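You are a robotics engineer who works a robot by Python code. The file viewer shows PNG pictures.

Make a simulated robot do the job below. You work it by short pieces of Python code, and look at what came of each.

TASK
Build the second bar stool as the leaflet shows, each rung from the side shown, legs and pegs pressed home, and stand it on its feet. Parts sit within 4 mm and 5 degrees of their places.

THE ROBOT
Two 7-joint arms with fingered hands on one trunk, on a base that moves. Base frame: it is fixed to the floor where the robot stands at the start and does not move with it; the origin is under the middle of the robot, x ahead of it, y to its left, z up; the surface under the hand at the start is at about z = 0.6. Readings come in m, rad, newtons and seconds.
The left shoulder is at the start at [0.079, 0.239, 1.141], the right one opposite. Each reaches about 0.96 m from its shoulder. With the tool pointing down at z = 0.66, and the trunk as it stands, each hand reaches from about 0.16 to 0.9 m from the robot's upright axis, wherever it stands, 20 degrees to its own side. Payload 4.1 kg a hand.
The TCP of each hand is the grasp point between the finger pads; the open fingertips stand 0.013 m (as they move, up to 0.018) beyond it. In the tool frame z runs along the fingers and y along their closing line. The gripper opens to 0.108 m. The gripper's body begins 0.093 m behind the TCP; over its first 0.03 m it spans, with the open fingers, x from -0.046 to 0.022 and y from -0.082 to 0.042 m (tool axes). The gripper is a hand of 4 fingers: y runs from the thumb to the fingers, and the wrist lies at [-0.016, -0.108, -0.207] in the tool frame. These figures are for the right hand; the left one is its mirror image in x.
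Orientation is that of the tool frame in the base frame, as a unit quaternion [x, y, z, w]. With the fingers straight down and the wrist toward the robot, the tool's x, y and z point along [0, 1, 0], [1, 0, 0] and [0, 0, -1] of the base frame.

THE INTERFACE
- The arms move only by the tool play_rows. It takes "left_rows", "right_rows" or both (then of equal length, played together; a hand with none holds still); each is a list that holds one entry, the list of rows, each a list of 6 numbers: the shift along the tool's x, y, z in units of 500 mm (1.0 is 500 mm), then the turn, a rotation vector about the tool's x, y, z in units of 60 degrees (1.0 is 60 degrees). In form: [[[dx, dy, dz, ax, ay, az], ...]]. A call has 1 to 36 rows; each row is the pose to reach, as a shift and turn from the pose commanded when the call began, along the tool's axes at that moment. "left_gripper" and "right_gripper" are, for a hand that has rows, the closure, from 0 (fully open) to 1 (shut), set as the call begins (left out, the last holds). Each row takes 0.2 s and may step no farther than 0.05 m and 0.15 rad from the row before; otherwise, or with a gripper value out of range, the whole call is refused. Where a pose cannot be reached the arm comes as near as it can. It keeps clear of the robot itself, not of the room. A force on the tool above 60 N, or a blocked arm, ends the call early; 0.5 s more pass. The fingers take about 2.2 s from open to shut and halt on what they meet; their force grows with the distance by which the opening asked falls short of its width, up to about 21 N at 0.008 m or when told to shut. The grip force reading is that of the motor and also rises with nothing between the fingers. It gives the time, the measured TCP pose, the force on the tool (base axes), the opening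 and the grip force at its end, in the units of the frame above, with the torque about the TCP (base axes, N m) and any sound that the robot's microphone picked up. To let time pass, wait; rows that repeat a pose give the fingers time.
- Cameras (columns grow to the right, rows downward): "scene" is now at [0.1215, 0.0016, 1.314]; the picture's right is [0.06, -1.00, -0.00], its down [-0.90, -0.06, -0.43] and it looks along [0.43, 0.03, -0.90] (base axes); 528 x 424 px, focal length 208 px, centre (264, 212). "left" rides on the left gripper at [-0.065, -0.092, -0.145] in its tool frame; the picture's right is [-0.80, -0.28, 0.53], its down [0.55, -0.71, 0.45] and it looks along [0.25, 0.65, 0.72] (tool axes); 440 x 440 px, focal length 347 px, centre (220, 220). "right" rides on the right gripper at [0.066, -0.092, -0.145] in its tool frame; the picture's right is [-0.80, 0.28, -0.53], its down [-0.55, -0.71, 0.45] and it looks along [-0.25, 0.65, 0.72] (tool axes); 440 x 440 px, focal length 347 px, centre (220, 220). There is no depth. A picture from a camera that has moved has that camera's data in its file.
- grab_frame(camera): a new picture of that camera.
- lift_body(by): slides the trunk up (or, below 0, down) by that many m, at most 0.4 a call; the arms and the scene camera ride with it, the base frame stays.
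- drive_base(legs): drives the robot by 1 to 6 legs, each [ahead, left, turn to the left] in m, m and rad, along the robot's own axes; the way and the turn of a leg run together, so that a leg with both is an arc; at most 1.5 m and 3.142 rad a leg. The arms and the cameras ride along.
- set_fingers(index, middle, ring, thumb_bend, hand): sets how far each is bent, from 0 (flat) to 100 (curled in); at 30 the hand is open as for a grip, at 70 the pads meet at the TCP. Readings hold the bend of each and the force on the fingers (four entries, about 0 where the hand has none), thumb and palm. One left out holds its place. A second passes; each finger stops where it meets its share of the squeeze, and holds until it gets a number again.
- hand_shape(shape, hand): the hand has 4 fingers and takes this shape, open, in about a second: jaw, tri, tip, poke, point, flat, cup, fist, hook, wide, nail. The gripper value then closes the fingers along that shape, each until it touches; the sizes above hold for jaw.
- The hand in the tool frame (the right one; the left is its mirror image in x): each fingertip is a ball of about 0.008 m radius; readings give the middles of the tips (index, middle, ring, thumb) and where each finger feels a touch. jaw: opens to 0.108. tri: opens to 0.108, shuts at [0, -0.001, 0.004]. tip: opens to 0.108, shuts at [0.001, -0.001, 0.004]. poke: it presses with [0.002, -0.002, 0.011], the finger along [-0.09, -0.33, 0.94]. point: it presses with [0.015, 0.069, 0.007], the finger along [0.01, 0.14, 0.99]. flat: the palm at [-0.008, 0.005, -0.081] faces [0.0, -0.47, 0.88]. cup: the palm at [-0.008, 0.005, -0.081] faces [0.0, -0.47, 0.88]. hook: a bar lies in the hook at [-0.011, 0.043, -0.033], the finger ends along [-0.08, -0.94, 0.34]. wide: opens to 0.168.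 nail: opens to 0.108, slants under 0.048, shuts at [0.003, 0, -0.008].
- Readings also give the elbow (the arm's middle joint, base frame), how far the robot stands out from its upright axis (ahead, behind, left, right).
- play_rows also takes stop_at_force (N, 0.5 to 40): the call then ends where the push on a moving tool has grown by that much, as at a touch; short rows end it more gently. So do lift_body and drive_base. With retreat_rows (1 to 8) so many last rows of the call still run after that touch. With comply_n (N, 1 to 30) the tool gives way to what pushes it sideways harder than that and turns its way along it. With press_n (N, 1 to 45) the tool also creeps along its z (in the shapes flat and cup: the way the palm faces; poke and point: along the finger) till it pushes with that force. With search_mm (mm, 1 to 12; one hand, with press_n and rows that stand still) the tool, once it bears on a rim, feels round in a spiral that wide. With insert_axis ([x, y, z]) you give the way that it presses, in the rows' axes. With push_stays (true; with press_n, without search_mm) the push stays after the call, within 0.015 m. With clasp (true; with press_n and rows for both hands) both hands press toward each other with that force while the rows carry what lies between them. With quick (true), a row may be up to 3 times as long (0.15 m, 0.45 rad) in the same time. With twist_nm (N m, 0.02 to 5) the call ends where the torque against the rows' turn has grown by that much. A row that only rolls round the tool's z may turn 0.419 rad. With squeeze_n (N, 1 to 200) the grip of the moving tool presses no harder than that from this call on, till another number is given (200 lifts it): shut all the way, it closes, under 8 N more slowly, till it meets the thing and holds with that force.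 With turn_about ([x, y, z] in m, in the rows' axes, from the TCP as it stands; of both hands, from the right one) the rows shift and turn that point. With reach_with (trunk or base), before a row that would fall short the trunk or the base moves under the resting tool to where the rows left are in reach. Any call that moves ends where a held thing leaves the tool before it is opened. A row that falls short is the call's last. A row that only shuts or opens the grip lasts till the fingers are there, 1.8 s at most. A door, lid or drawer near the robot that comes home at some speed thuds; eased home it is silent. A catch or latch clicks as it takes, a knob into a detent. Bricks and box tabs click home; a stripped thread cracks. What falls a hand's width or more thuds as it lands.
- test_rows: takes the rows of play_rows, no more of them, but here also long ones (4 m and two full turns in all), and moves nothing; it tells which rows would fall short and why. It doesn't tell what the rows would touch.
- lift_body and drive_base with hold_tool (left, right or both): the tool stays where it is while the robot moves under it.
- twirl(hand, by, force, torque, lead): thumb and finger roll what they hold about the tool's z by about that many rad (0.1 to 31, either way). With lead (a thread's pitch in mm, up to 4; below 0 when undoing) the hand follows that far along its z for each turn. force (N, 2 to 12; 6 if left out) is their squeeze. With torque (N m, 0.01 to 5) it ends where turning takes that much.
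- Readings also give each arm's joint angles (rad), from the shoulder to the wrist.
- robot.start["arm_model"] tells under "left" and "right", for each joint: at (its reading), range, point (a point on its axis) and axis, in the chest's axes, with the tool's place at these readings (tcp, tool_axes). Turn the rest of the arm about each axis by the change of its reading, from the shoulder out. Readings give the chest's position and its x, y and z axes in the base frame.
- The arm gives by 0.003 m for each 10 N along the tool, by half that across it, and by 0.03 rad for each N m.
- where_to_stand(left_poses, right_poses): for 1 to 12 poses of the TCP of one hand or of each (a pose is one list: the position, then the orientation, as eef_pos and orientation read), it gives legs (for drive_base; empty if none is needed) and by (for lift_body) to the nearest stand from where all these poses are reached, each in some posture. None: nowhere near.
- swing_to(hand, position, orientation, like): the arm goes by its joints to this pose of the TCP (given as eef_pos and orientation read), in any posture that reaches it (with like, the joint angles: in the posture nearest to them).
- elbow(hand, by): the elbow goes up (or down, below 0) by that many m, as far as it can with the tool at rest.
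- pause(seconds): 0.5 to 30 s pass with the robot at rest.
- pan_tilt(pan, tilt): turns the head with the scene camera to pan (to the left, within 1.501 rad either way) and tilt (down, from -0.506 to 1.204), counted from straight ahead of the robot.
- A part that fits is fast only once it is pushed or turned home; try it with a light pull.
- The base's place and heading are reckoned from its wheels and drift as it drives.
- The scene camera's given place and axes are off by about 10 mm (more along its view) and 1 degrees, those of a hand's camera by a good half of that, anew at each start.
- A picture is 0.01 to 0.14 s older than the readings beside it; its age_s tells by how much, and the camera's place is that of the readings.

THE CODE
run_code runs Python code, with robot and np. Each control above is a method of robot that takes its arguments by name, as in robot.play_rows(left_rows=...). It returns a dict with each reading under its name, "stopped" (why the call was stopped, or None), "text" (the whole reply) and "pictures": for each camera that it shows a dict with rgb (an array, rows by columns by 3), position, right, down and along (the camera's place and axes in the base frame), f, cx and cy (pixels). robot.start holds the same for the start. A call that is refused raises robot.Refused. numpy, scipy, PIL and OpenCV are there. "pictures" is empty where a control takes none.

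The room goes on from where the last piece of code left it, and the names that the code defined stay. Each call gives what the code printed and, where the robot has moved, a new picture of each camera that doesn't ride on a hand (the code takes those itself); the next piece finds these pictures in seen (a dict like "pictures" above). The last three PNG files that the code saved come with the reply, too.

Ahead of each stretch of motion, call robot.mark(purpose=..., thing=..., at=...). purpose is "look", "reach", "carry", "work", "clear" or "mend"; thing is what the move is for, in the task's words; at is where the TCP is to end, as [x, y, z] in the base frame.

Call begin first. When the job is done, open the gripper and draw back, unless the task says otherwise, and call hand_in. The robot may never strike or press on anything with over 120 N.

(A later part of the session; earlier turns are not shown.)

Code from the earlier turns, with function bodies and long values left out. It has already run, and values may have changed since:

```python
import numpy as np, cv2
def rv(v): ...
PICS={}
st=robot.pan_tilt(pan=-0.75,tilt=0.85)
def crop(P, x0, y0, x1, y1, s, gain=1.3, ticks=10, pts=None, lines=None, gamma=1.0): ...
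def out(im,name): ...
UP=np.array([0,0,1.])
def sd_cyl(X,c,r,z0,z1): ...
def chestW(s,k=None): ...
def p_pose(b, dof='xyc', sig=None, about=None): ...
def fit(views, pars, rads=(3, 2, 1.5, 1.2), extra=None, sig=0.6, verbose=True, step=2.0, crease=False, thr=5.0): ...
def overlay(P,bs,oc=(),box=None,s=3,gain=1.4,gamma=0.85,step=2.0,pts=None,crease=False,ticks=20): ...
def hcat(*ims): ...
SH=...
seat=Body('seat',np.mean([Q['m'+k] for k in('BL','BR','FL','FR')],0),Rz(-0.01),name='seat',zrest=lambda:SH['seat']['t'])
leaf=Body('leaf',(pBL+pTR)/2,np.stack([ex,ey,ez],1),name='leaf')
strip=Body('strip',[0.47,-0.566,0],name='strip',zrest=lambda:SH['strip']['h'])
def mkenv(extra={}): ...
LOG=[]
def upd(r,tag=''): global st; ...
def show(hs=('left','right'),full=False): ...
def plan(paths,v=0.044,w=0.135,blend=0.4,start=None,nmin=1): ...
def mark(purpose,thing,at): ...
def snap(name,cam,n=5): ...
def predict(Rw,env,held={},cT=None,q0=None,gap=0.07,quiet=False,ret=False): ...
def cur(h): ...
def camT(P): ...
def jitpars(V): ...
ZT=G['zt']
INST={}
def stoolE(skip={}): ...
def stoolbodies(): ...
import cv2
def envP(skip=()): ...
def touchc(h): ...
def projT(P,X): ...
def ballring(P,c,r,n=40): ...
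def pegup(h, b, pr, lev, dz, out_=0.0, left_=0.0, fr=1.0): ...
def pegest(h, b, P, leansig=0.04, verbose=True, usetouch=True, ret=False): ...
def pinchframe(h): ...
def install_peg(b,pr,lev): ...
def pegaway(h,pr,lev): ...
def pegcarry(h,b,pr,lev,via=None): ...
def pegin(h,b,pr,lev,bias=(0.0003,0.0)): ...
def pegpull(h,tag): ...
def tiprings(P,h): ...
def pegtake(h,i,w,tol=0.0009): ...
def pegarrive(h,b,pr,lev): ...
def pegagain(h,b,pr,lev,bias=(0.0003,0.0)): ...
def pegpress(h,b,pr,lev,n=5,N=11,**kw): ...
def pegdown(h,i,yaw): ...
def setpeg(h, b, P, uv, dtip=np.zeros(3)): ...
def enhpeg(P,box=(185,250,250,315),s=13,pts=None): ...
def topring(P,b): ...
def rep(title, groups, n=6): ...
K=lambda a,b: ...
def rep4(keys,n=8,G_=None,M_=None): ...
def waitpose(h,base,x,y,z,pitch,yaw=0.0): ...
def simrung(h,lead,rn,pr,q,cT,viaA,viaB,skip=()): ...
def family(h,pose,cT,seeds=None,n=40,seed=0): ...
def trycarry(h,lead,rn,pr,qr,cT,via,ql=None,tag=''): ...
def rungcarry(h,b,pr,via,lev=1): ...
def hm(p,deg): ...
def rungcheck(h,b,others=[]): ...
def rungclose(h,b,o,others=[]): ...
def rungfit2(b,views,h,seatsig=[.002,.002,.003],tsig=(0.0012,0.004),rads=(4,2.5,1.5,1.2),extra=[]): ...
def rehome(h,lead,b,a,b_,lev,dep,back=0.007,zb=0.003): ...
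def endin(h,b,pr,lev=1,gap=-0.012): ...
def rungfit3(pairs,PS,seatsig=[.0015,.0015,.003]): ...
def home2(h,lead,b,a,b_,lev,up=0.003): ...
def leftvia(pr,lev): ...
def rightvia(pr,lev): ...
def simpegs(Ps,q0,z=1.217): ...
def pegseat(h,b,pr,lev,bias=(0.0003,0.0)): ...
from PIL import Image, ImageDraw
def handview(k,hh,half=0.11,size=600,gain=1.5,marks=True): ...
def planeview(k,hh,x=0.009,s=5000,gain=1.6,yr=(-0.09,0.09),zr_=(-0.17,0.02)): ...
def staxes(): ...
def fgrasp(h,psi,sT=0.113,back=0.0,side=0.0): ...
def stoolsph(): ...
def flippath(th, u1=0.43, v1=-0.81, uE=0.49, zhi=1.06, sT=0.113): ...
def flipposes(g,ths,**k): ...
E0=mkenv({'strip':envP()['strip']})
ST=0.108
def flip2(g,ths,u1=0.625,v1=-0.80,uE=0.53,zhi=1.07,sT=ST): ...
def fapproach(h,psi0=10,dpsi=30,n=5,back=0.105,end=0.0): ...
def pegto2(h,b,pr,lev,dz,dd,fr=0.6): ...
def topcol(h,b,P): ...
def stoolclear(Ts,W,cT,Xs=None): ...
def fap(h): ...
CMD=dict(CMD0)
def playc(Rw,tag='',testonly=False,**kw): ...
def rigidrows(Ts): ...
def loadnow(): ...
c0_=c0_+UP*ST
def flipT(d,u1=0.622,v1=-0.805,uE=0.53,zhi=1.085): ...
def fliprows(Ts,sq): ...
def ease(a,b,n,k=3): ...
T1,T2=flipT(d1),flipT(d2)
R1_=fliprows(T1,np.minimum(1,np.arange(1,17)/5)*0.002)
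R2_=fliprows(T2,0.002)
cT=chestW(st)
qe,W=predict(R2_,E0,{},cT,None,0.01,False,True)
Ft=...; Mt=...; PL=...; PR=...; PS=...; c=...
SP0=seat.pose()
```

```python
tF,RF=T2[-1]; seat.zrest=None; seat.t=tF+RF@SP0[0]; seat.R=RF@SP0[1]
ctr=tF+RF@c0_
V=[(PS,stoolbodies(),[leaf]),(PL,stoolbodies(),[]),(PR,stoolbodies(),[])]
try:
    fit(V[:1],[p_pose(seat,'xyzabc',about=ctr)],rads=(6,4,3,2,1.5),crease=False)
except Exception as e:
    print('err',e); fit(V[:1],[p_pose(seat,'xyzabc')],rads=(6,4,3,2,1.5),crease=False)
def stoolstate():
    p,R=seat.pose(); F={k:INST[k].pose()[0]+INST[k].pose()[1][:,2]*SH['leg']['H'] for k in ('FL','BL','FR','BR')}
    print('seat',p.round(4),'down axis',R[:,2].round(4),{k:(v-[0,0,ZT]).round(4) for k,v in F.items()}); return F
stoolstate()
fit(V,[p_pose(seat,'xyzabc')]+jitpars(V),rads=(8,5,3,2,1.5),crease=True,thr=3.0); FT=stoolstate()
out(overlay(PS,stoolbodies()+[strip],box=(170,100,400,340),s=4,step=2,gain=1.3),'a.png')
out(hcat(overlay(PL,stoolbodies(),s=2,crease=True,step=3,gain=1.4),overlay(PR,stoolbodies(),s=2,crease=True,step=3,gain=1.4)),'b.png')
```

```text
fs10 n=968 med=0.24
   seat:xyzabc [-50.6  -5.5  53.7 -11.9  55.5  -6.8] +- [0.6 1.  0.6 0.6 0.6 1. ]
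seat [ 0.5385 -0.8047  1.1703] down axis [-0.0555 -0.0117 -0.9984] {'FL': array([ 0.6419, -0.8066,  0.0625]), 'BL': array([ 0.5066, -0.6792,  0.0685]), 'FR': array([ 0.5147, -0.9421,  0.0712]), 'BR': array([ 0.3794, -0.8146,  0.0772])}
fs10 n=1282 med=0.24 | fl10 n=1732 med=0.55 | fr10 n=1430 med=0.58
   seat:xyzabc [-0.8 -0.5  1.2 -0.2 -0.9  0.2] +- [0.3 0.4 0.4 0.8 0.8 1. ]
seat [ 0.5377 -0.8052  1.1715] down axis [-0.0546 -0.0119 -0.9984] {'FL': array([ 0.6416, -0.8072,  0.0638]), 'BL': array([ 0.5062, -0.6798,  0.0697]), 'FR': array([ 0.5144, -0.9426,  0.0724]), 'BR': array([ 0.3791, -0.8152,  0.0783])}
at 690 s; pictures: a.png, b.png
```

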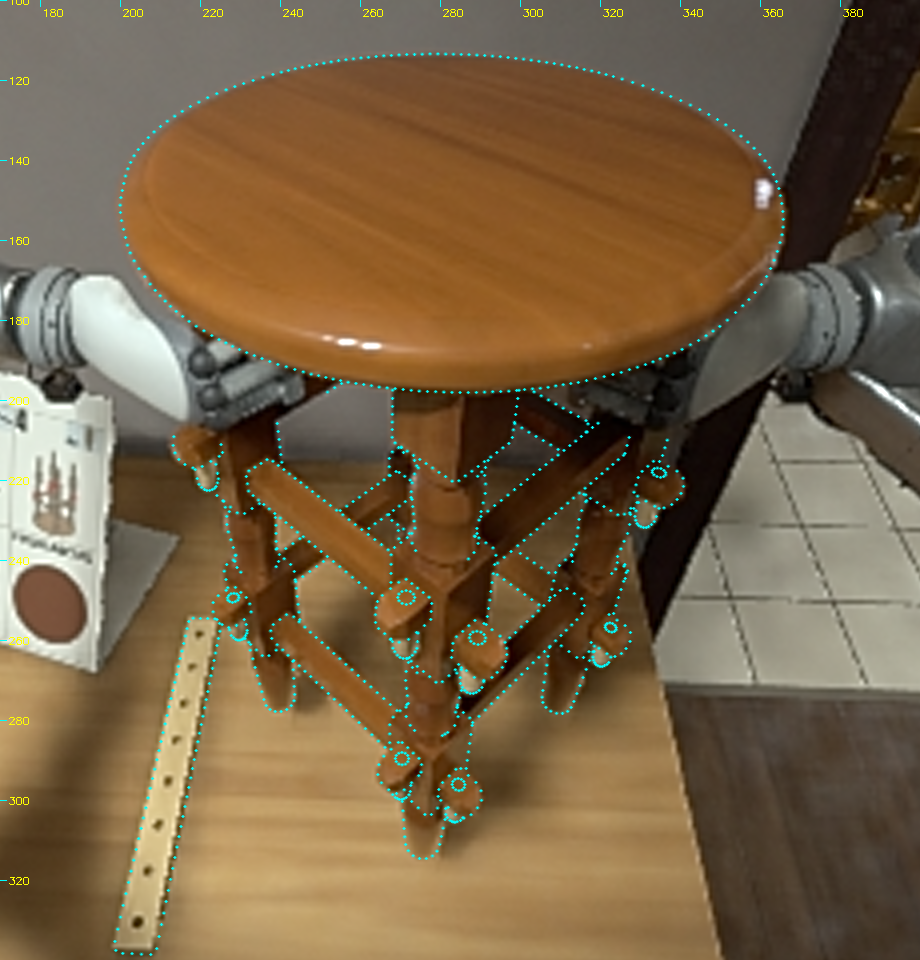

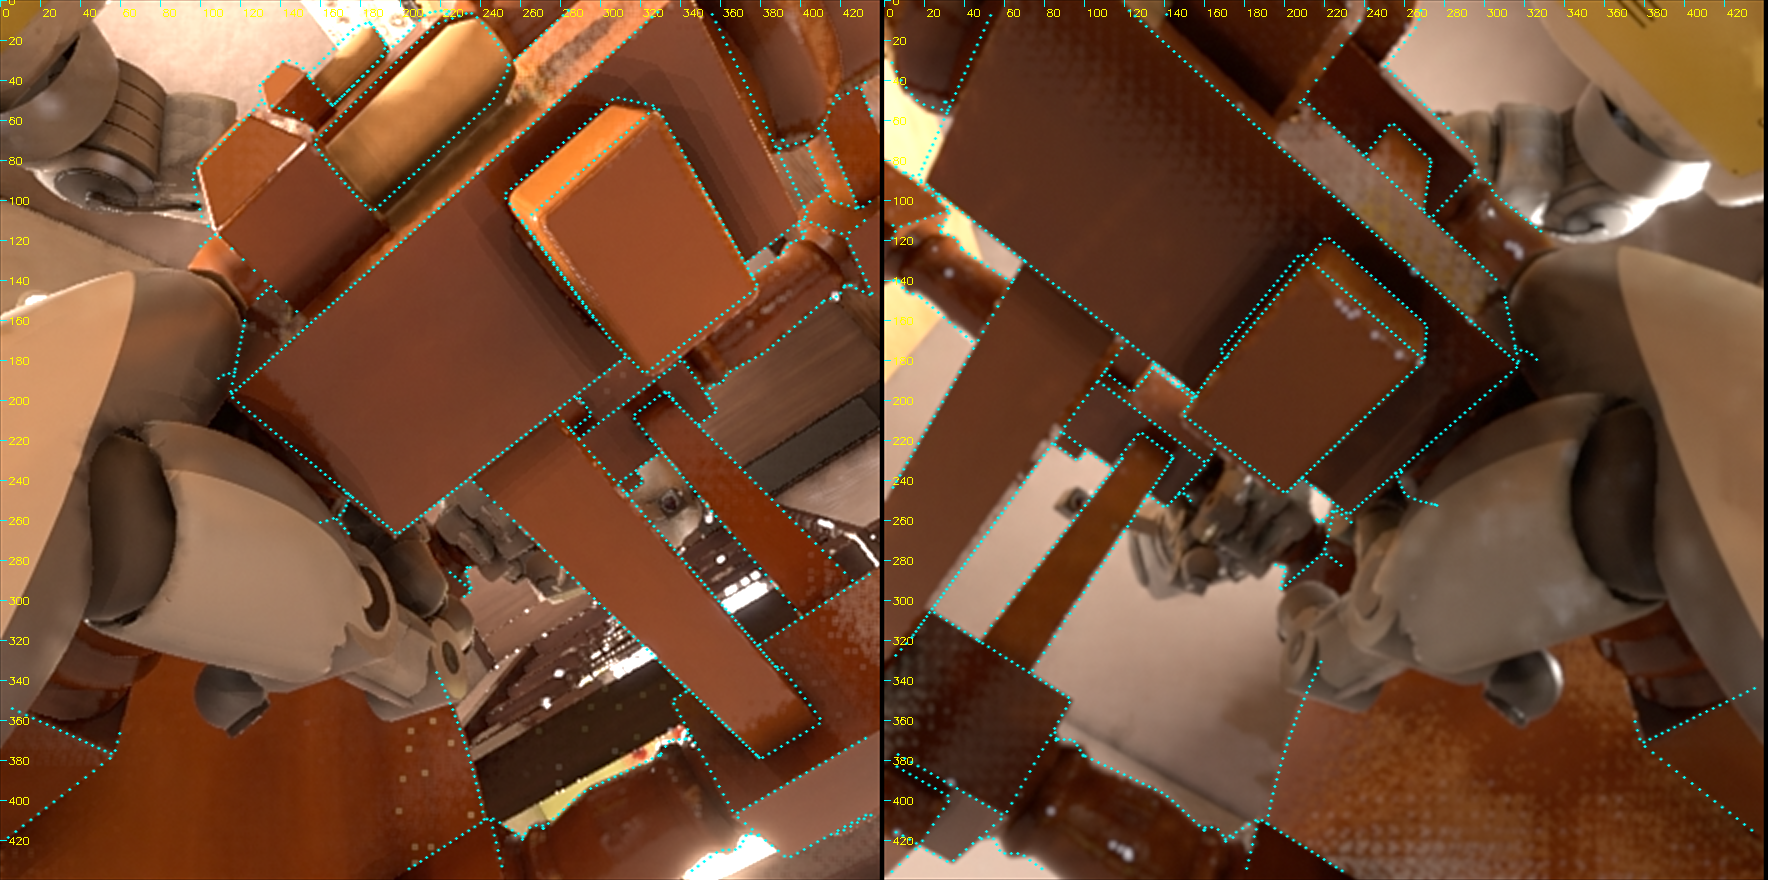

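```python
ps,Rs=seat.pose(); ax=Rs[:,2]; ctr=ps+ax*ST; wv=np.cross(ax,-UP); print(ctr.round(4),wv.round(4))
dz=(ZT+SH['leg']['H']-ST+0.008)-ctr[2]; print('dz',dz)
fr=ease(0,1,9,2); CB=dict(CMD); Tl=[]
for f in fr:
    D=rv(wv*min(1,f*1.25)); Tl.append((ctr+UP*dz*f-D@ctr,D))
Rw={hh:[(t+R@CB[hh][0],R@CB[hh][1]) for t,R in Tl] for hh in CB}
predict(Rw,E0,{},chestW(st),None,0.01)
if playc(Rw,testonly=True):
    mark('carry','stool set on its feet',Rw['left'][-1][0]-UP*0.008); playc(Rw,'level, lower'); show(('left','right'),True); loadnow()
    t,R=Tl[-1]; seat.t=t+R@ps; seat.R=R@Rs
    PL=snap('fl11','left'); PR=snap('fr11','right'); PS=snap('fs11','scene',3)
    V=[(PS,stoolbodies(),[leaf]),(PL,stoolbodies(),[]),(PR,stoolbodies(),[])]
    fit(V,[p_pose(seat,'xyzabc')]+jitpars(V),rads=(8,5,3,2,1.5),crease=True,thr=3.0); FT=stoolstate()
    out(overlay(PS,stoolbodies()+[strip],box=(170,100,400,340),s=4,step=2,gain=1.3),'a.png')
```

```text
[ 0.5318 -0.8065  1.0636] [ 0.0119 -0.0546  0.    ]
dz -0.062426069321687594
  left rows 9 err 0.000/0.00 margin 0.47 qend [ 0.45  0.29 -0.02  1.83  1.88 -1.51 -2.54] 
  right rows 9 err 0.000/0.00 margin 0.69 qend [ 0.5   0.71 -0.5   1.45 -0.73  1.32 -0.03] 
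  test: every row is in reach
t=692.0 stopped=None base [-0.029 -0.783  0.038] chest z 1.213 | left_touch: [None, [0.0082, -0.0183, -0.0538], [0.0307, 0.0158, -0.0606], [-0.0029, -0.0179, -0.0648]] | right_touch: [None, [-0.0079, -0.0173, -0.0543], [-0.0309, 0.0161, -0.0609], [0.0037, -0.0179, -0.0666]] | left joints allow a turn about the tool's z of: [5.411, -3.316] | right joints allow a turn about the tool's z of: [5.061, -5.411]
  left p [ 0.5616 -0.7314  1.0057] F [ -0.1   3.4 -16.7] M [-0.6  -0.68 -0.18] gap 0.0049 grip 30.8 ff [0.1, 17.1, 9.9, 0.0, 22.8, 12.0] q [ 0.45  0.3  -0.02  1.84  1.87 -1.51 -2.55]
     tips [[-0.0069, -0.0091, -0.0184], [0.0114, -0.015, -0.0502], [0.0248, -0.0269, -0.0477], [-0.0005, -0.0113, 0.0008]] bend [80.0, 94.0, 91.0, 80.0]
  right p [ 0.5653 -0.8758  1.0072] F [  0.   -3.4 -18. ] M [ 0.49 -0.49  0.16] gap 0.0248 grip 47.0 ff [0.1, 26.4, 14.4, 0.0, 31.3, 21.2] q [ 0.5   0.73 -0.5   1.47 -0.75  1.31 -0.03]
     tips [[0.0042, -0.0104, -0.0375], [-0.0097, -0.0155, -0.0511], [-0.0249, -0.0266, -0.0486], [0.0013, -0.0115, 0.0017]] bend [88.0, 94.0, 92.0, 78.0]
  total F [ -0.   -0.1 -34.7] M about the TCP middle [-0.01 -1.17 -0.02] squeeze along v 3.4
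fs11 n=1111 med=0.28 | fl11 n=1762 med=0.55 | fr11 n=1478 med=0.52
   seat:xyzabc [ 1.   1.8 -0.2 -6.2  6.5  0.3] +- [0.4 0.4 0.4 0.9 0.8 1.1]
seat [ 0.5328 -0.8047  1.109 ] down axis [-0.0065 -0.0062 -1.    ] {'FL': array([ 0.661 , -0.8037,  0.0069]), 'BL': array([ 0.5255, -0.6764,  0.007 ]), 'FR': array([ 0.5336, -0.9392,  0.0086]), 'BR': array([ 0.3981, -0.8119,  0.0087])}
at 692 s; pictures: scene, a.png
```

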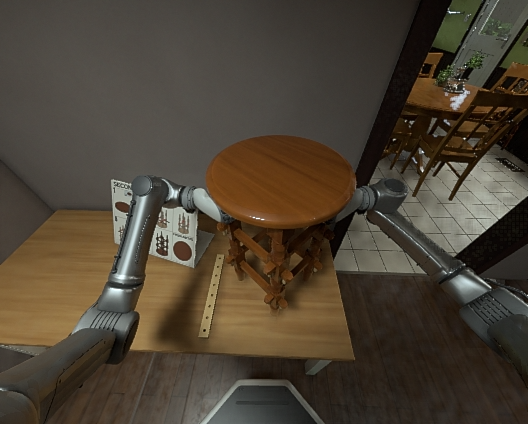

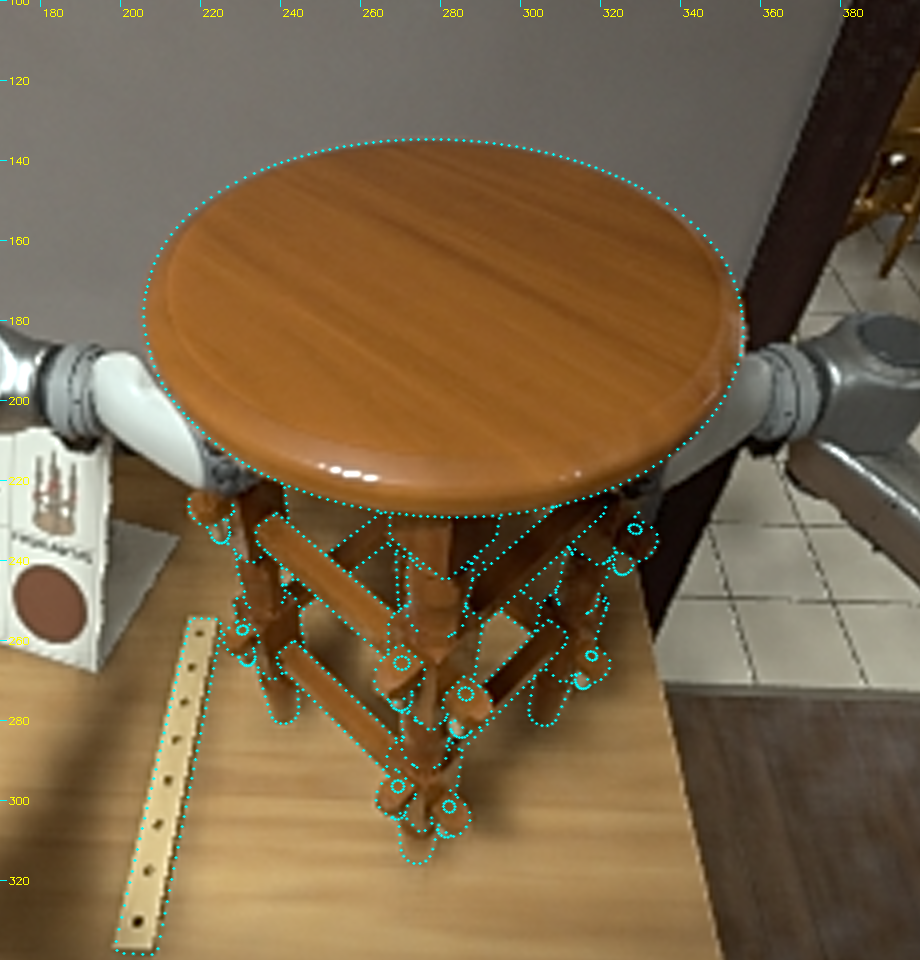

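```python
CB=dict(CMD); print({hh:(CMD[hh][0]-cur(hh)[0]).round(4) for hh in CMD})
zs=[0.003,0.0055,0.007,0.0082,0.0094,0.0106,0.0118,0.013,0.014]
Rw={hh:[(CB[hh][0]-UP*z,CB[hh][1]) for z in zs] for hh in CB}
mark('carry','stool set on its feet',cur('left')[0]-UP*0.008); playc(Rw,'set down',stop_at_force=13); show(('left','right'),True); loadnow()
print({hh:(CMD[hh][0]-CB[hh][0]).round(4) for hh in CMD})
```

```text
{'left': array([-0.0019, -0.0018,  0.0001]), 'right': array([-0.0018,  0.0017, -0.0013])}
t=694.5 stopped=stopped in row 9 (left hand): the force on the tool changed by as much as was asked; the commanded pose now lies on the row's line, as far along as the tool got base [-0.029 -0.783  0.04 ] chest z 1.213 | left_touch: [None, [0.0081, -0.0167, -0.0532], [0.0312, 0.0161, -0.0621], [-0.0013, -0.0198, -0.0611]] | right_touch: [None, [-0.0081, -0.0168, -0.0536], [-0.0315, 0.015, -0.0611], [0.0026, -0.018, -0.065]] | left joints allow a turn about the tool's z of: [5.236, -3.316] | right joints allow a turn about the tool's z of: [5.236, -5.411] | stopped in row 9 (left hand): the force on the tool changed by as much as was asked; the commanded pose now lies on the row's line, as far along as the tool got
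  left p [ 0.5604 -0.7315  0.9968] F [  0.    1.  -10.4] M [-0.31 -0.33 -0.06] gap 0.0048 grip 25.8 ff [0.0, 17.0, 7.3, 0.1, 16.8, 10.8] q [ 0.44  0.3  -0.04  1.86  1.83 -1.51 -2.55]
     tips [[-0.0069, -0.0091, -0.0184], [0.0114, -0.015, -0.0502], [0.0243, -0.0266, -0.0491], [-0.0005, -0.0113, 0.0008]] bend [80.0, 94.0, 91.0, 80.0]
  right p [ 0.5643 -0.8772  0.9964] F [  0.3  -2.9 -14.5] M [ 0.57 -0.36  0.19] gap 0.0247 grip 40.5 ff [0.3, 26.4, 10.0, 0.0, 26.1, 18.3] q [ 0.5   0.73 -0.52  1.46 -0.77  1.3  -0.05]
     tips [[0.0042, -0.0104, -0.0375], [-0.0097, -0.0155, -0.0511], [-0.0256, -0.027, -0.0497], [0.0013, -0.0115, 0.0017]] bend [88.0, 94.0, 92.0, 78.0]
  total F [  0.3  -1.9 -24.9] M about the TCP middle [ 0.56 -0.68  0.14] squeeze along v 1.9
{'left': array([-0.0005,  0.0007, -0.0101]), 'right': array([ 0.0002, -0.0023, -0.0104])}
at 694 s; pictures: scene
```

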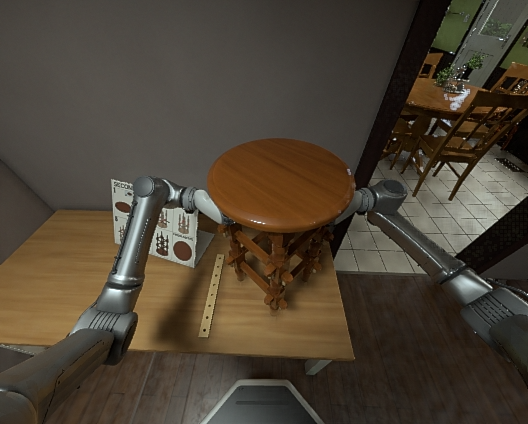

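```python
CB=dict(CMD)
Rw={'left':[(CB['left'][0]-UP*z,CB['left'][1]) for z in (0.0012,0.0024,0.003)],'right':[(CB['right'][0]-UP*z,CB['right'][1]) for z in (0.0016,0.0031,0.0038)]}
playc(Rw,'unload'); show(('left','right'),True); loadnow()
PL=snap('fl12','left'); PR=snap('fr12','right'); PS=snap('fs12','scene',3)
seat.t=seat.t-UP*0.0078
V=[(PS,stoolbodies(),[leaf]),(PL,stoolbodies(),[]),(PR,stoolbodies(),[])]
fit(V,[p_pose(seat,'xyzabc')]+jitpars(V),rads=(8,5,3,2,1.5),crease=True,thr=3.0); FT=stoolstate()
```

```text
t=695.4 stopped=None base [-0.029 -0.783  0.038] chest z 1.213 | left_touch: [None, [0.008, -0.0179, -0.0535], [0.0308, 0.0158, -0.0616], [-0.0016, -0.0189, -0.0628]] | right_touch: [[0.0195, 0.0292, -0.0797], [-0.0083, -0.0165, -0.0544], [-0.0313, 0.0163, -0.0621], [0.0032, -0.0184, -0.0651]] | left joints allow a turn about the tool's z of: [5.236, -3.316] | right joints allow a turn about the tool's z of: [5.236, -5.411]
  left p [ 0.5605 -0.732   0.9954] F [-0.5  0.5  1.1] M [ 0.28 -0.04 -0.1 ] gap 0.0048 grip 23.7 ff [0.0, 14.9, 7.6, 0.0, 16.2, 8.6] q [ 0.45  0.31 -0.04  1.85  1.83 -1.51 -2.55]
     tips [[-0.0069, -0.0091, -0.0184], [0.0114, -0.015, -0.0502], [0.0253, -0.026, -0.0507], [-0.0005, -0.0113, 0.0008]] bend [80.0, 94.0, 92.0, 80.0]
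  right p [ 0.5644 -0.8759  0.9952] F [ 3.5 -2.7 -3.7] M [-0.01 -0.09  0.25] gap 0.0247 grip 37.6 ff [0.4, 24.4, 9.0, 0.0, 25.6, 15.7] q [ 0.51  0.74 -0.52  1.45 -0.78  1.31 -0.04]
     tips [[0.0042, -0.0104, -0.0375], [-0.0097, -0.0155, -0.0511], [-0.0256, -0.027, -0.0497], [0.0013, -0.0115, 0.0017]] bend [88.0, 94.0, 92.0, 78.0]
  total F [ 2.9 -2.3 -2.6] M about the TCP middle [ 0.61 -0.13  0.43] squeeze along v 1.6
fs12 n=1076 med=0.28 | fl12 n=1721 med=0.51 | fr12 n=1554 med=0.48
   seat:xyzabc [-2.  -1.4 -1.5  5.8 -7.4  2.5] +- [0.4 0.4 0.4 0.9 0.8 1.1]
seat [ 0.5308 -0.8061  1.0997] down axis [ 0.0009 -0.0005 -1.    ] {'FL': array([ 0.6627, -0.8019, -0.0014]), 'BL': array([ 0.5269, -0.6749, -0.0016]), 'FR': array([ 0.5357, -0.9377, -0.0015]), 'BR': array([ 0.3998, -0.8107, -0.0016])}
at 695 s; pictures: scene
```

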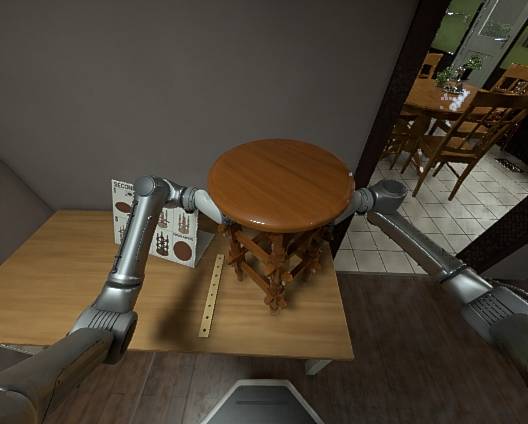

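```python
mark('clear','stool',cur('left')[0])
playc({hh:[CMD[hh]] for hh in CMD},'let go',left_gripper=0.0,right_gripper=0.0); show(('left','right'),True); loadnow()
print(st['left_shape'],st['right_shape'])
```

```text
t=696.0 stopped=None base [-0.029 -0.783  0.038] chest z 1.213 | left_mean force: [0.14, 0.77, 6.37] | left_touch: [None, [0.0092, -0.016, -0.053], [0.0311, 0.0162, -0.062], [-0.0039, -0.0183, -0.0656]] | right_mean force: [2.84, -3.11, 2.09] | right_touch: [[0.0197, 0.0291, -0.0798], [-0.0092, -0.015, -0.0536], [-0.0314, 0.0161, -0.0614], [0.0037, -0.0181, -0.0669]] | left joints allow a turn about the tool's z of: [5.236, -3.316] | right joints allow a turn about the tool's z of: [5.236, -5.411]
  left p [ 0.5584 -0.7321  0.9945] F [-0.4  1.3  7. ] M [ 0.59  0.26 -0.03] gap 0.0587 grip 0.0 ff [0.1, 6.7, 4.5, 0.0, 7.0, 4.6] q [ 0.45  0.3  -0.04  1.83  1.85 -1.52 -2.56]
     tips [[-0.0056, -0.0081, -0.0178], [0.0111, -0.0147, -0.0496], [0.026, -0.0252, -0.0493], [0.0008, -0.0138, 0.0027]] bend [80.0, 93.0, 92.0, 21.0]
  right p [ 0.5627 -0.8763  0.9957] F [-0.2 -3.5  3.7] M [-0.47  0.19  0.05] gap 0.0599 grip 0.2 ff [0.4, 10.2, 4.6, 0.0, 10.6, 9.1] q [ 0.51  0.73 -0.52  1.44 -0.76  1.32 -0.05]
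     tips [[0.0042, -0.0104, -0.0375], [-0.0112, -0.0144, -0.05], [-0.0253, -0.0261, -0.0487], [-0.0009, -0.0134, 0.0018]] bend [88.0, 94.0, 91.0, 23.0]
  total F [-0.6 -2.3 10.7] M about the TCP middle [0.36 0.46 0.02] squeeze along v 2.4
jaw jaw
at 696 s; pictures: scene
```

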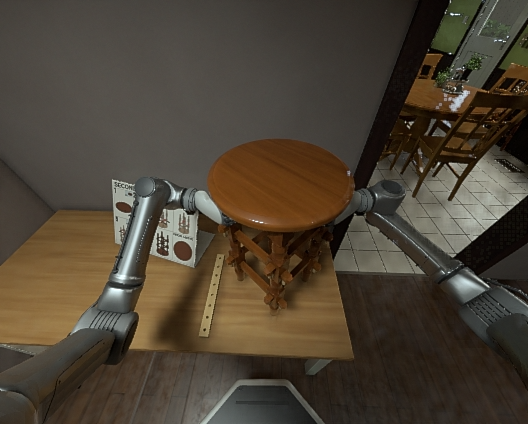

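```python
upd(robot.pause(seconds=1.8),'opening'); show(('left','right'),True); loadnow()
```

```text
t=698.8 stopped=None base [-0.029 -0.783  0.038] chest z 1.213 | left_mean force: [-1.88, 0.44, 2.1] | left_touch: [[-0.0173, 0.026, -0.0786], None, None, None] | right_mean force: [-1.32, -4.06, 1.24]
  left p [ 0.5581 -0.7319  0.9921] F [-1.5  0.4  2. ] M [0.13 0.09 0.02] gap 0.1034 grip 0.1 ff [1.0, 0.0, 0.0, 0.0, 0.0, 2.0] q [ 0.44  0.3  -0.03  1.82  1.85 -1.51 -2.56]
     tips [[-0.0078, 0.0629, 0.003], [0.0099, 0.0604, 0.0043], [0.0268, 0.062, -0.0001], [0.0068, -0.0612, 0.002]] bend [29.0, 30.0, 30.0, 32.0]
  right p [ 0.5622 -0.875   0.9954] F [-2.2 -3.   0.8] M [-0.15  0.07 -0.05] gap 0.1042 grip 0.0 ff [0.0, 0.0, 0.0, 0.0, 0.1, 4.3] q [ 0.5   0.72 -0.52  1.44 -0.76  1.32 -0.05]
     tips [[0.0084, 0.0615, 0.0028], [-0.0098, 0.0611, 0.0037], [-0.0277, 0.0618, -0.0003], [-0.0064, -0.0608, 0.0017]] bend [30.0, 30.0, 30.0, 32.0]
  total F [-3.7 -2.7  2.8] M about the TCP middle [ 0.07  0.17 -0.09] squeeze along v 1.7
at 699 s; pictures: scene
```

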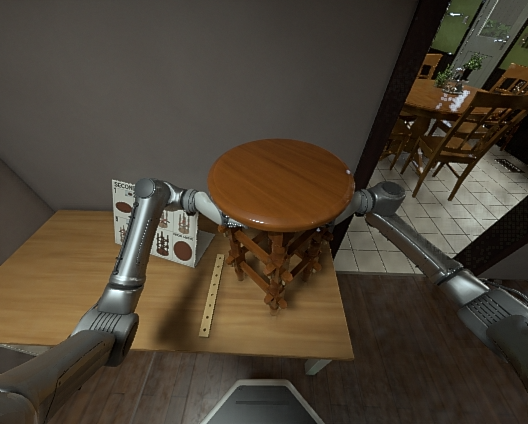

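```python
def envF():
    E=mkenv({'strip':envP()['strip']}); S=stoolE(); S.pop('pegs'); p=seat.pose()[0]
    S['seat']=(lambda X,c=p.copy():sd_cyl(X,c,0.168,c[2],c[2]+0.032),()); E.update(S); return E
EF=envF(); Rw={}; keys={}
for hh in ('left','right'):
    p,R=CMD[hh]; sg=1 if hh=='left' else -1; zt=R[:,2]
    keys[hh]=[(p-zt*0.03+UP*0.005,R),(p-zt*0.13+UP*0.005,R),(p-zt*0.17+np.array([-0.06,0.03*sg,-0.01]),R)]
first={hh:[(CMD[hh][0]-CMD[hh][1][:,2]*d+UP*z,CMD[hh][1]) for d,z in ((0.004,0.003),(0.014,0.005))] for hh in CMD}
Rp_=plan(keys,v=0.03,start={hh:first[hh][-1] for hh in first}); Rw={hh:first[hh]+Rp_[hh] for hh in first}
qe,W=predict({hh:Rw[hh][2:] for hh in Rw},EF,{},chestW(st),None,0.108,False,True); print({hh:Rw[hh][-1][0].round(3) for hh in Rw})
ok=playc(Rw,testonly=True)
```

```text
left rows 10 err 0.000/0.00 margin 0.35 qend [ 0.06  0.6   0.24  2.04  2.25 -1.65 -2.65] seat:palm@0=0.052 BL:palm@0=-0.004 FL0:palm@0=0.014 LB0:fing@0=0.051 PFL0:palm@0=0.032
  right rows 10 err 0.000/0.00 margin 0.44 qend [ 0.05  1.02 -0.26  1.59 -0.6   1.56 -0.23] seat:palm@0=0.054 FR:palm@0=-0.005 FR0:palm@0=0.048 RB0:fing@0=0.015
{'left': array([ 0.415, -0.555,  0.981]), 'right': array([ 0.432, -1.061,  0.98 ])}
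  test: every row is in reach
at 699 s; pictures: scene
```

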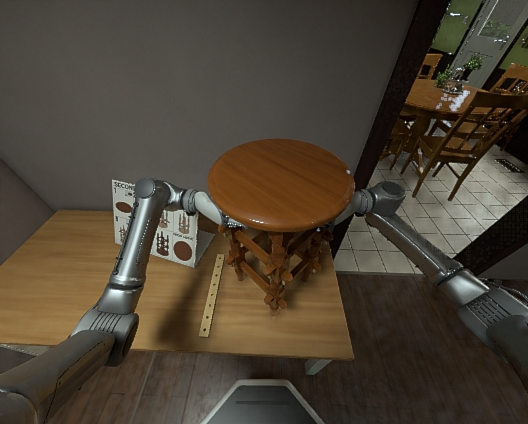

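```python
mark('clear','stool',Rw['left'][-1][0]); playc(Rw,'hands back'); show(('left','right'),True)
PL=snap('fl13','left',3); PR=snap('fr13','right',3); PS=snap('fs13','scene',4)
V=[(PS,stoolbodies(),[leaf]),(PL,stoolbodies(),[]),(PR,stoolbodies(),[])]
fit(V,[p_pose(seat,'xyzabc')]+jitpars(V),rads=(8,5,3,2,1.5),crease=True,thr=3.0); FT=stoolstate()
out(hcat(crop(PS,180,120,380,330,4,gain=1.4),overlay(PS,stoolbodies()+[strip],box=(180,120,380,330),s=4,step=2,gain=1.4)),'a.png')
out(hcat(overlay(PL,stoolbodies(),s=2,crease=True,step=3,gain=1.4),overlay(PR,stoolbodies(),s=2,crease=True,step=3,gain=1.4)),'b.png')
```

```text
t=702.2 stopped=None base [-0.029 -0.783  0.038] chest z 1.212 | left joints allow a turn about the tool's z of: [0.698, -3.491] | right joints allow a turn about the tool's z of: [6.283, -3.142]
  left p [ 0.4151 -0.5547  0.9825] F [-0.1 -0.   0. ] M [0.02 0.02 0.  ] gap 0.1037 grip 0.1 ff [0.0, 0.0, 0.0, 0.0, 0.0, 0.0] q [ 0.07  0.53  0.3   2.04  2.22 -1.72 -2.6 ]
     tips [[-0.0092, 0.0611, 0.0035], [0.0099, 0.0604, 0.0043], [0.0268, 0.062, -0.0001], [0.0068, -0.0612, 0.002]] bend [30.0, 30.0, 30.0, 32.0]
  right p [ 0.4322 -1.0606  0.9783] F [-0.2 -0.6 -0.3] M [-0.    0.02  0.02] gap 0.1042 grip 0.1 ff [0.0, 0.0, 0.0, 0.0, 0.0, 0.1] q [ 0.04  1.02 -0.26  1.61 -0.6   1.56 -0.23]
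     tips [[0.0084, 0.0615, 0.0028], [-0.0098, 0.0611, 0.0037], [-0.0277, 0.0618, -0.0003], [-0.0064, -0.0608, 0.0017]] bend [30.0, 30.0, 30.0, 32.0]
fs13 n=1124 med=0.29 | fl13 n=1552 med=0.46 | fr13 n=1333 med=0.57
   seat:xyzabc [-0.1 -0.4 -0.1  1.1  1.3  1.4] +- [0.4 0.4 0.4 0.8 0.9 1. ]
seat [ 0.5307 -0.8065  1.0996] down axis [-0.0003  0.0006 -1.    ] {'FL': array([ 0.662 , -0.8015, -0.0016]), 'BL': array([ 0.526 , -0.6747, -0.0015]), 'FR': array([ 0.5352, -0.9376, -0.0017]), 'BR': array([ 0.3992, -0.8107, -0.0016])}
at 702 s; pictures: scene, a.png, b.png
```

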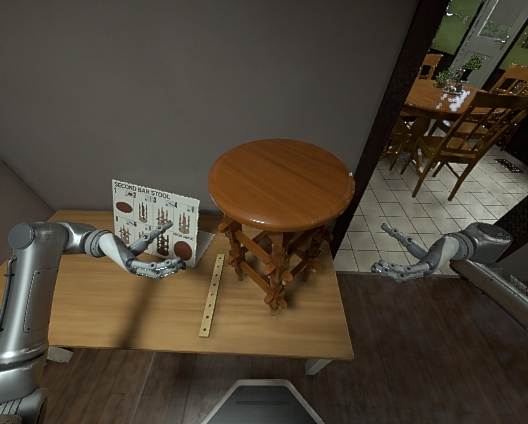

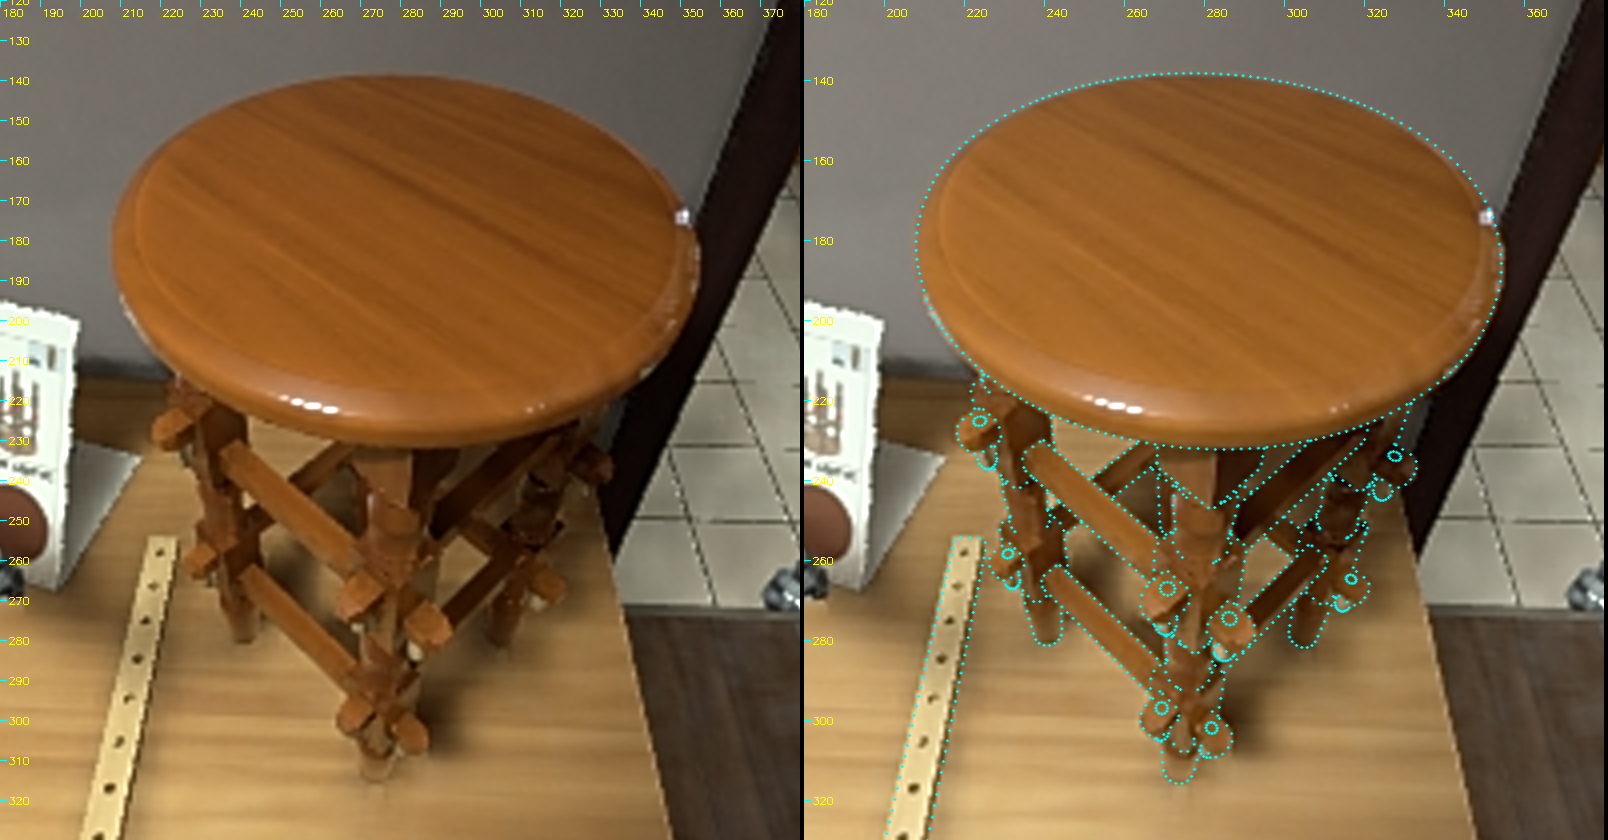

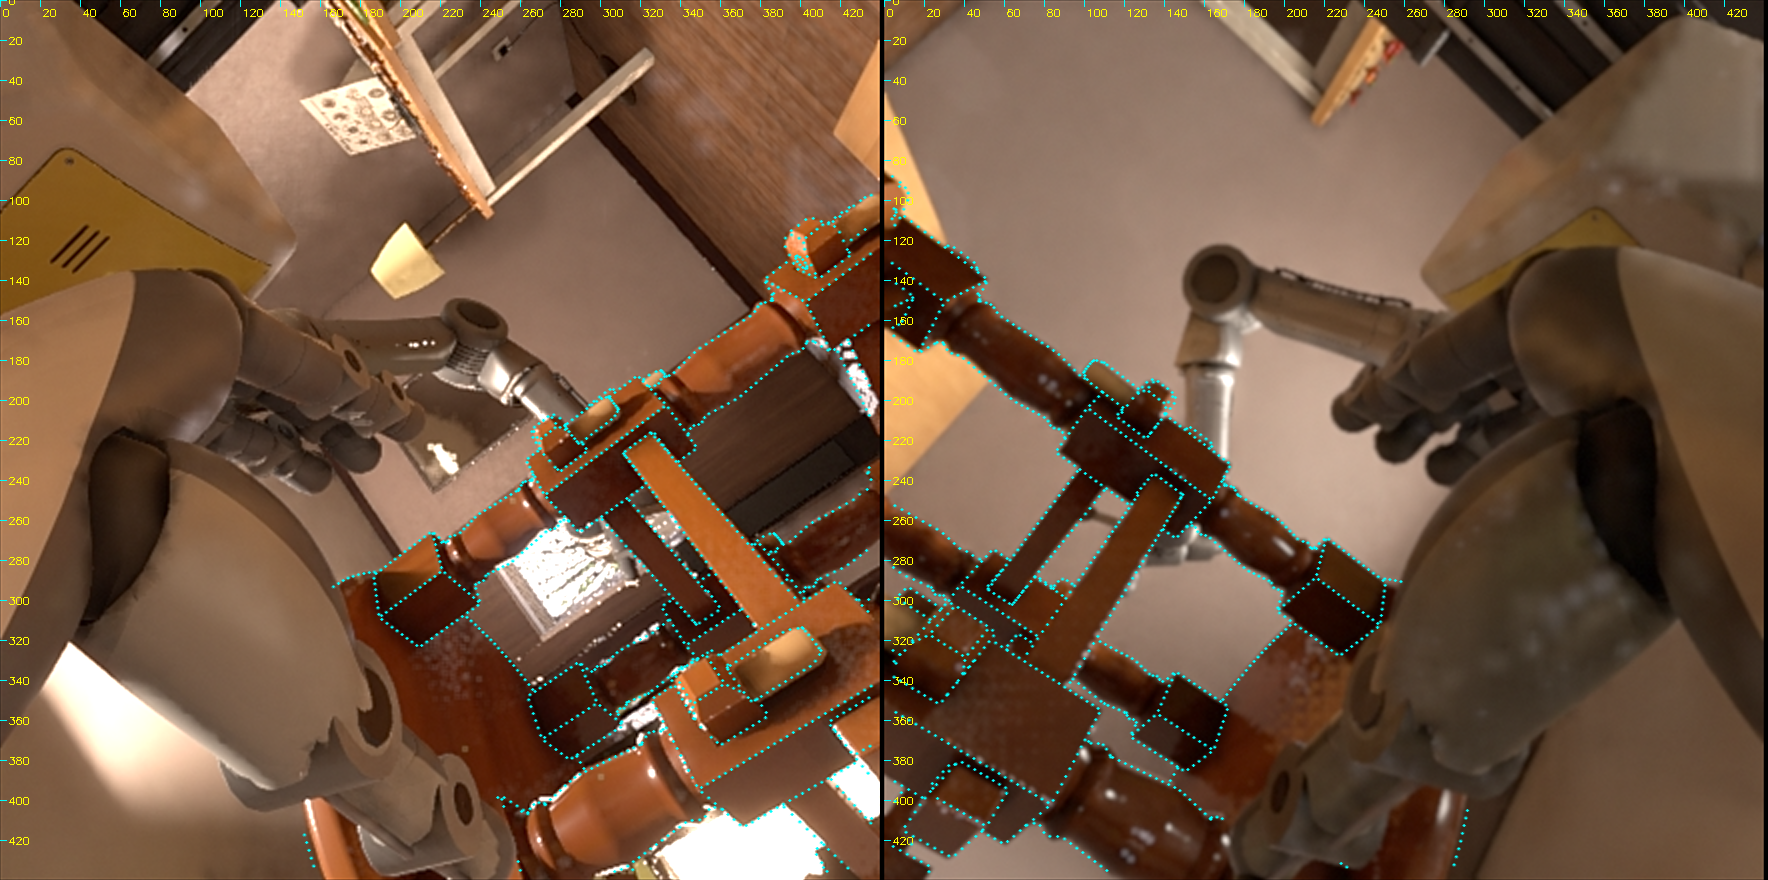

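```python
ims=[]
for n,b_ in INST.items():
    if b_.kind!='peg': continue
    p,R=b_.pose(); c=p+R[:,2]*0.018; row=[]
    for P_ in (PS,PL,PR):
        uv,dep=projT(P_,c[None]); Hh,Ww=P_['rgbf'].shape[:2]; r=max(10,0.04*camT(P_)['f']/dep[0]); x0,y0=uv[0]-r; s=220/(2*r)
        im=cv2.warpAffine(np.clip(P_['rgbf'].astype(float)*1.7,0,255).astype(np.uint8),np.array([[s,0,-(x0-0.5)*s-0.5],[0,s,-(y0-0.5)*s-0.5]]),(220,220),flags=cv2.INTER_CUBIC)
        I=Image.fromarray(im); d=ImageDraw.Draw(I); d.text((3,3),n+' '+P_['cam'],fill='yellow'); e=(projT(P_,(p+R[:,2]*0.030)[None])[0][0]-[x0,y0])*s; d.ellipse([e[0]-2,e[1]-2,e[0]+2,e[1]+2],fill='cyan'); row.append(np.array(I))
    ims.append(np.vstack(row))
Image.fromarray(np.hstack(ims)).save('a.png')
out(overlay(PS,[strip,leaf],[seat],box=(30,160,370,370),s=4,step=3,gain=1.2),'b.png')
print([ (round(s_['time']),tag,[l for l in s_['text'].split('\n') if 'heard' in l]) for tag,k,s_ in LOG if s_['time']>545 and 'heard' in s_['text']])
```

```text
[(574, 'press p6', ['heard: snap']), (596, 'press p7', ['heard: snap']), (624, 'press p1', ['heard: snap']), (647, 'press p0', ['heard: snap'])]
at 702 s; pictures: a.png, b.png
```

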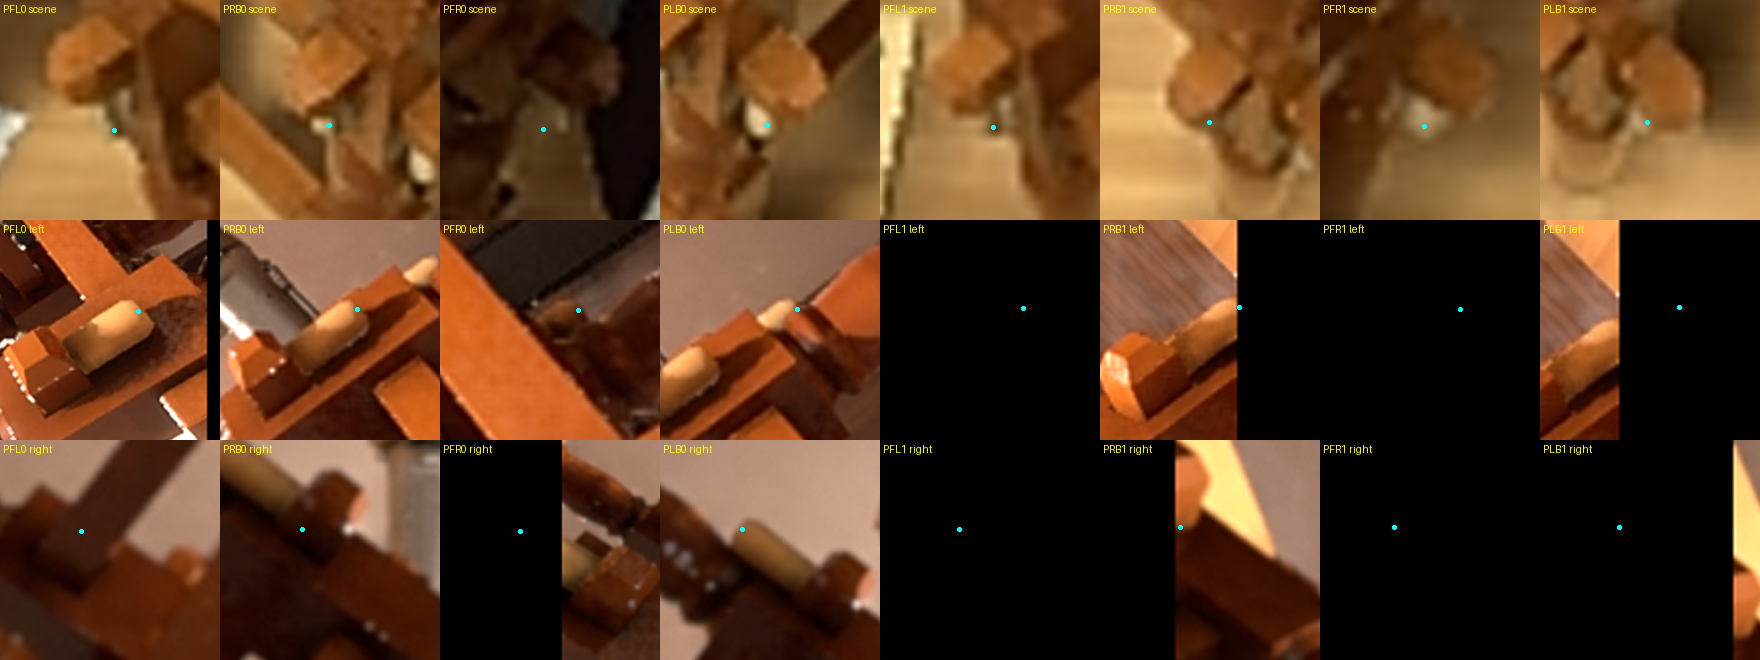

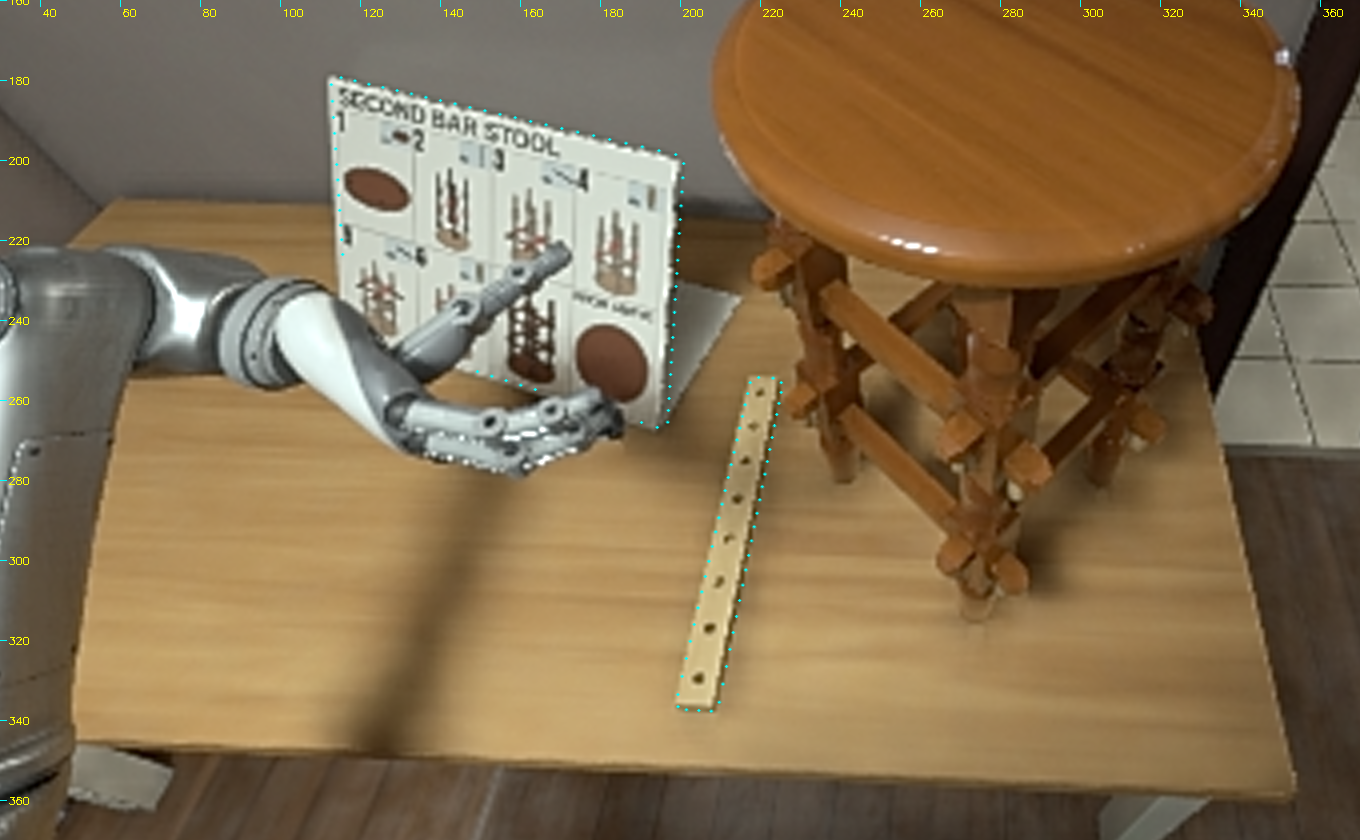

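Request:
hand_in()

```text
Handed in.
```

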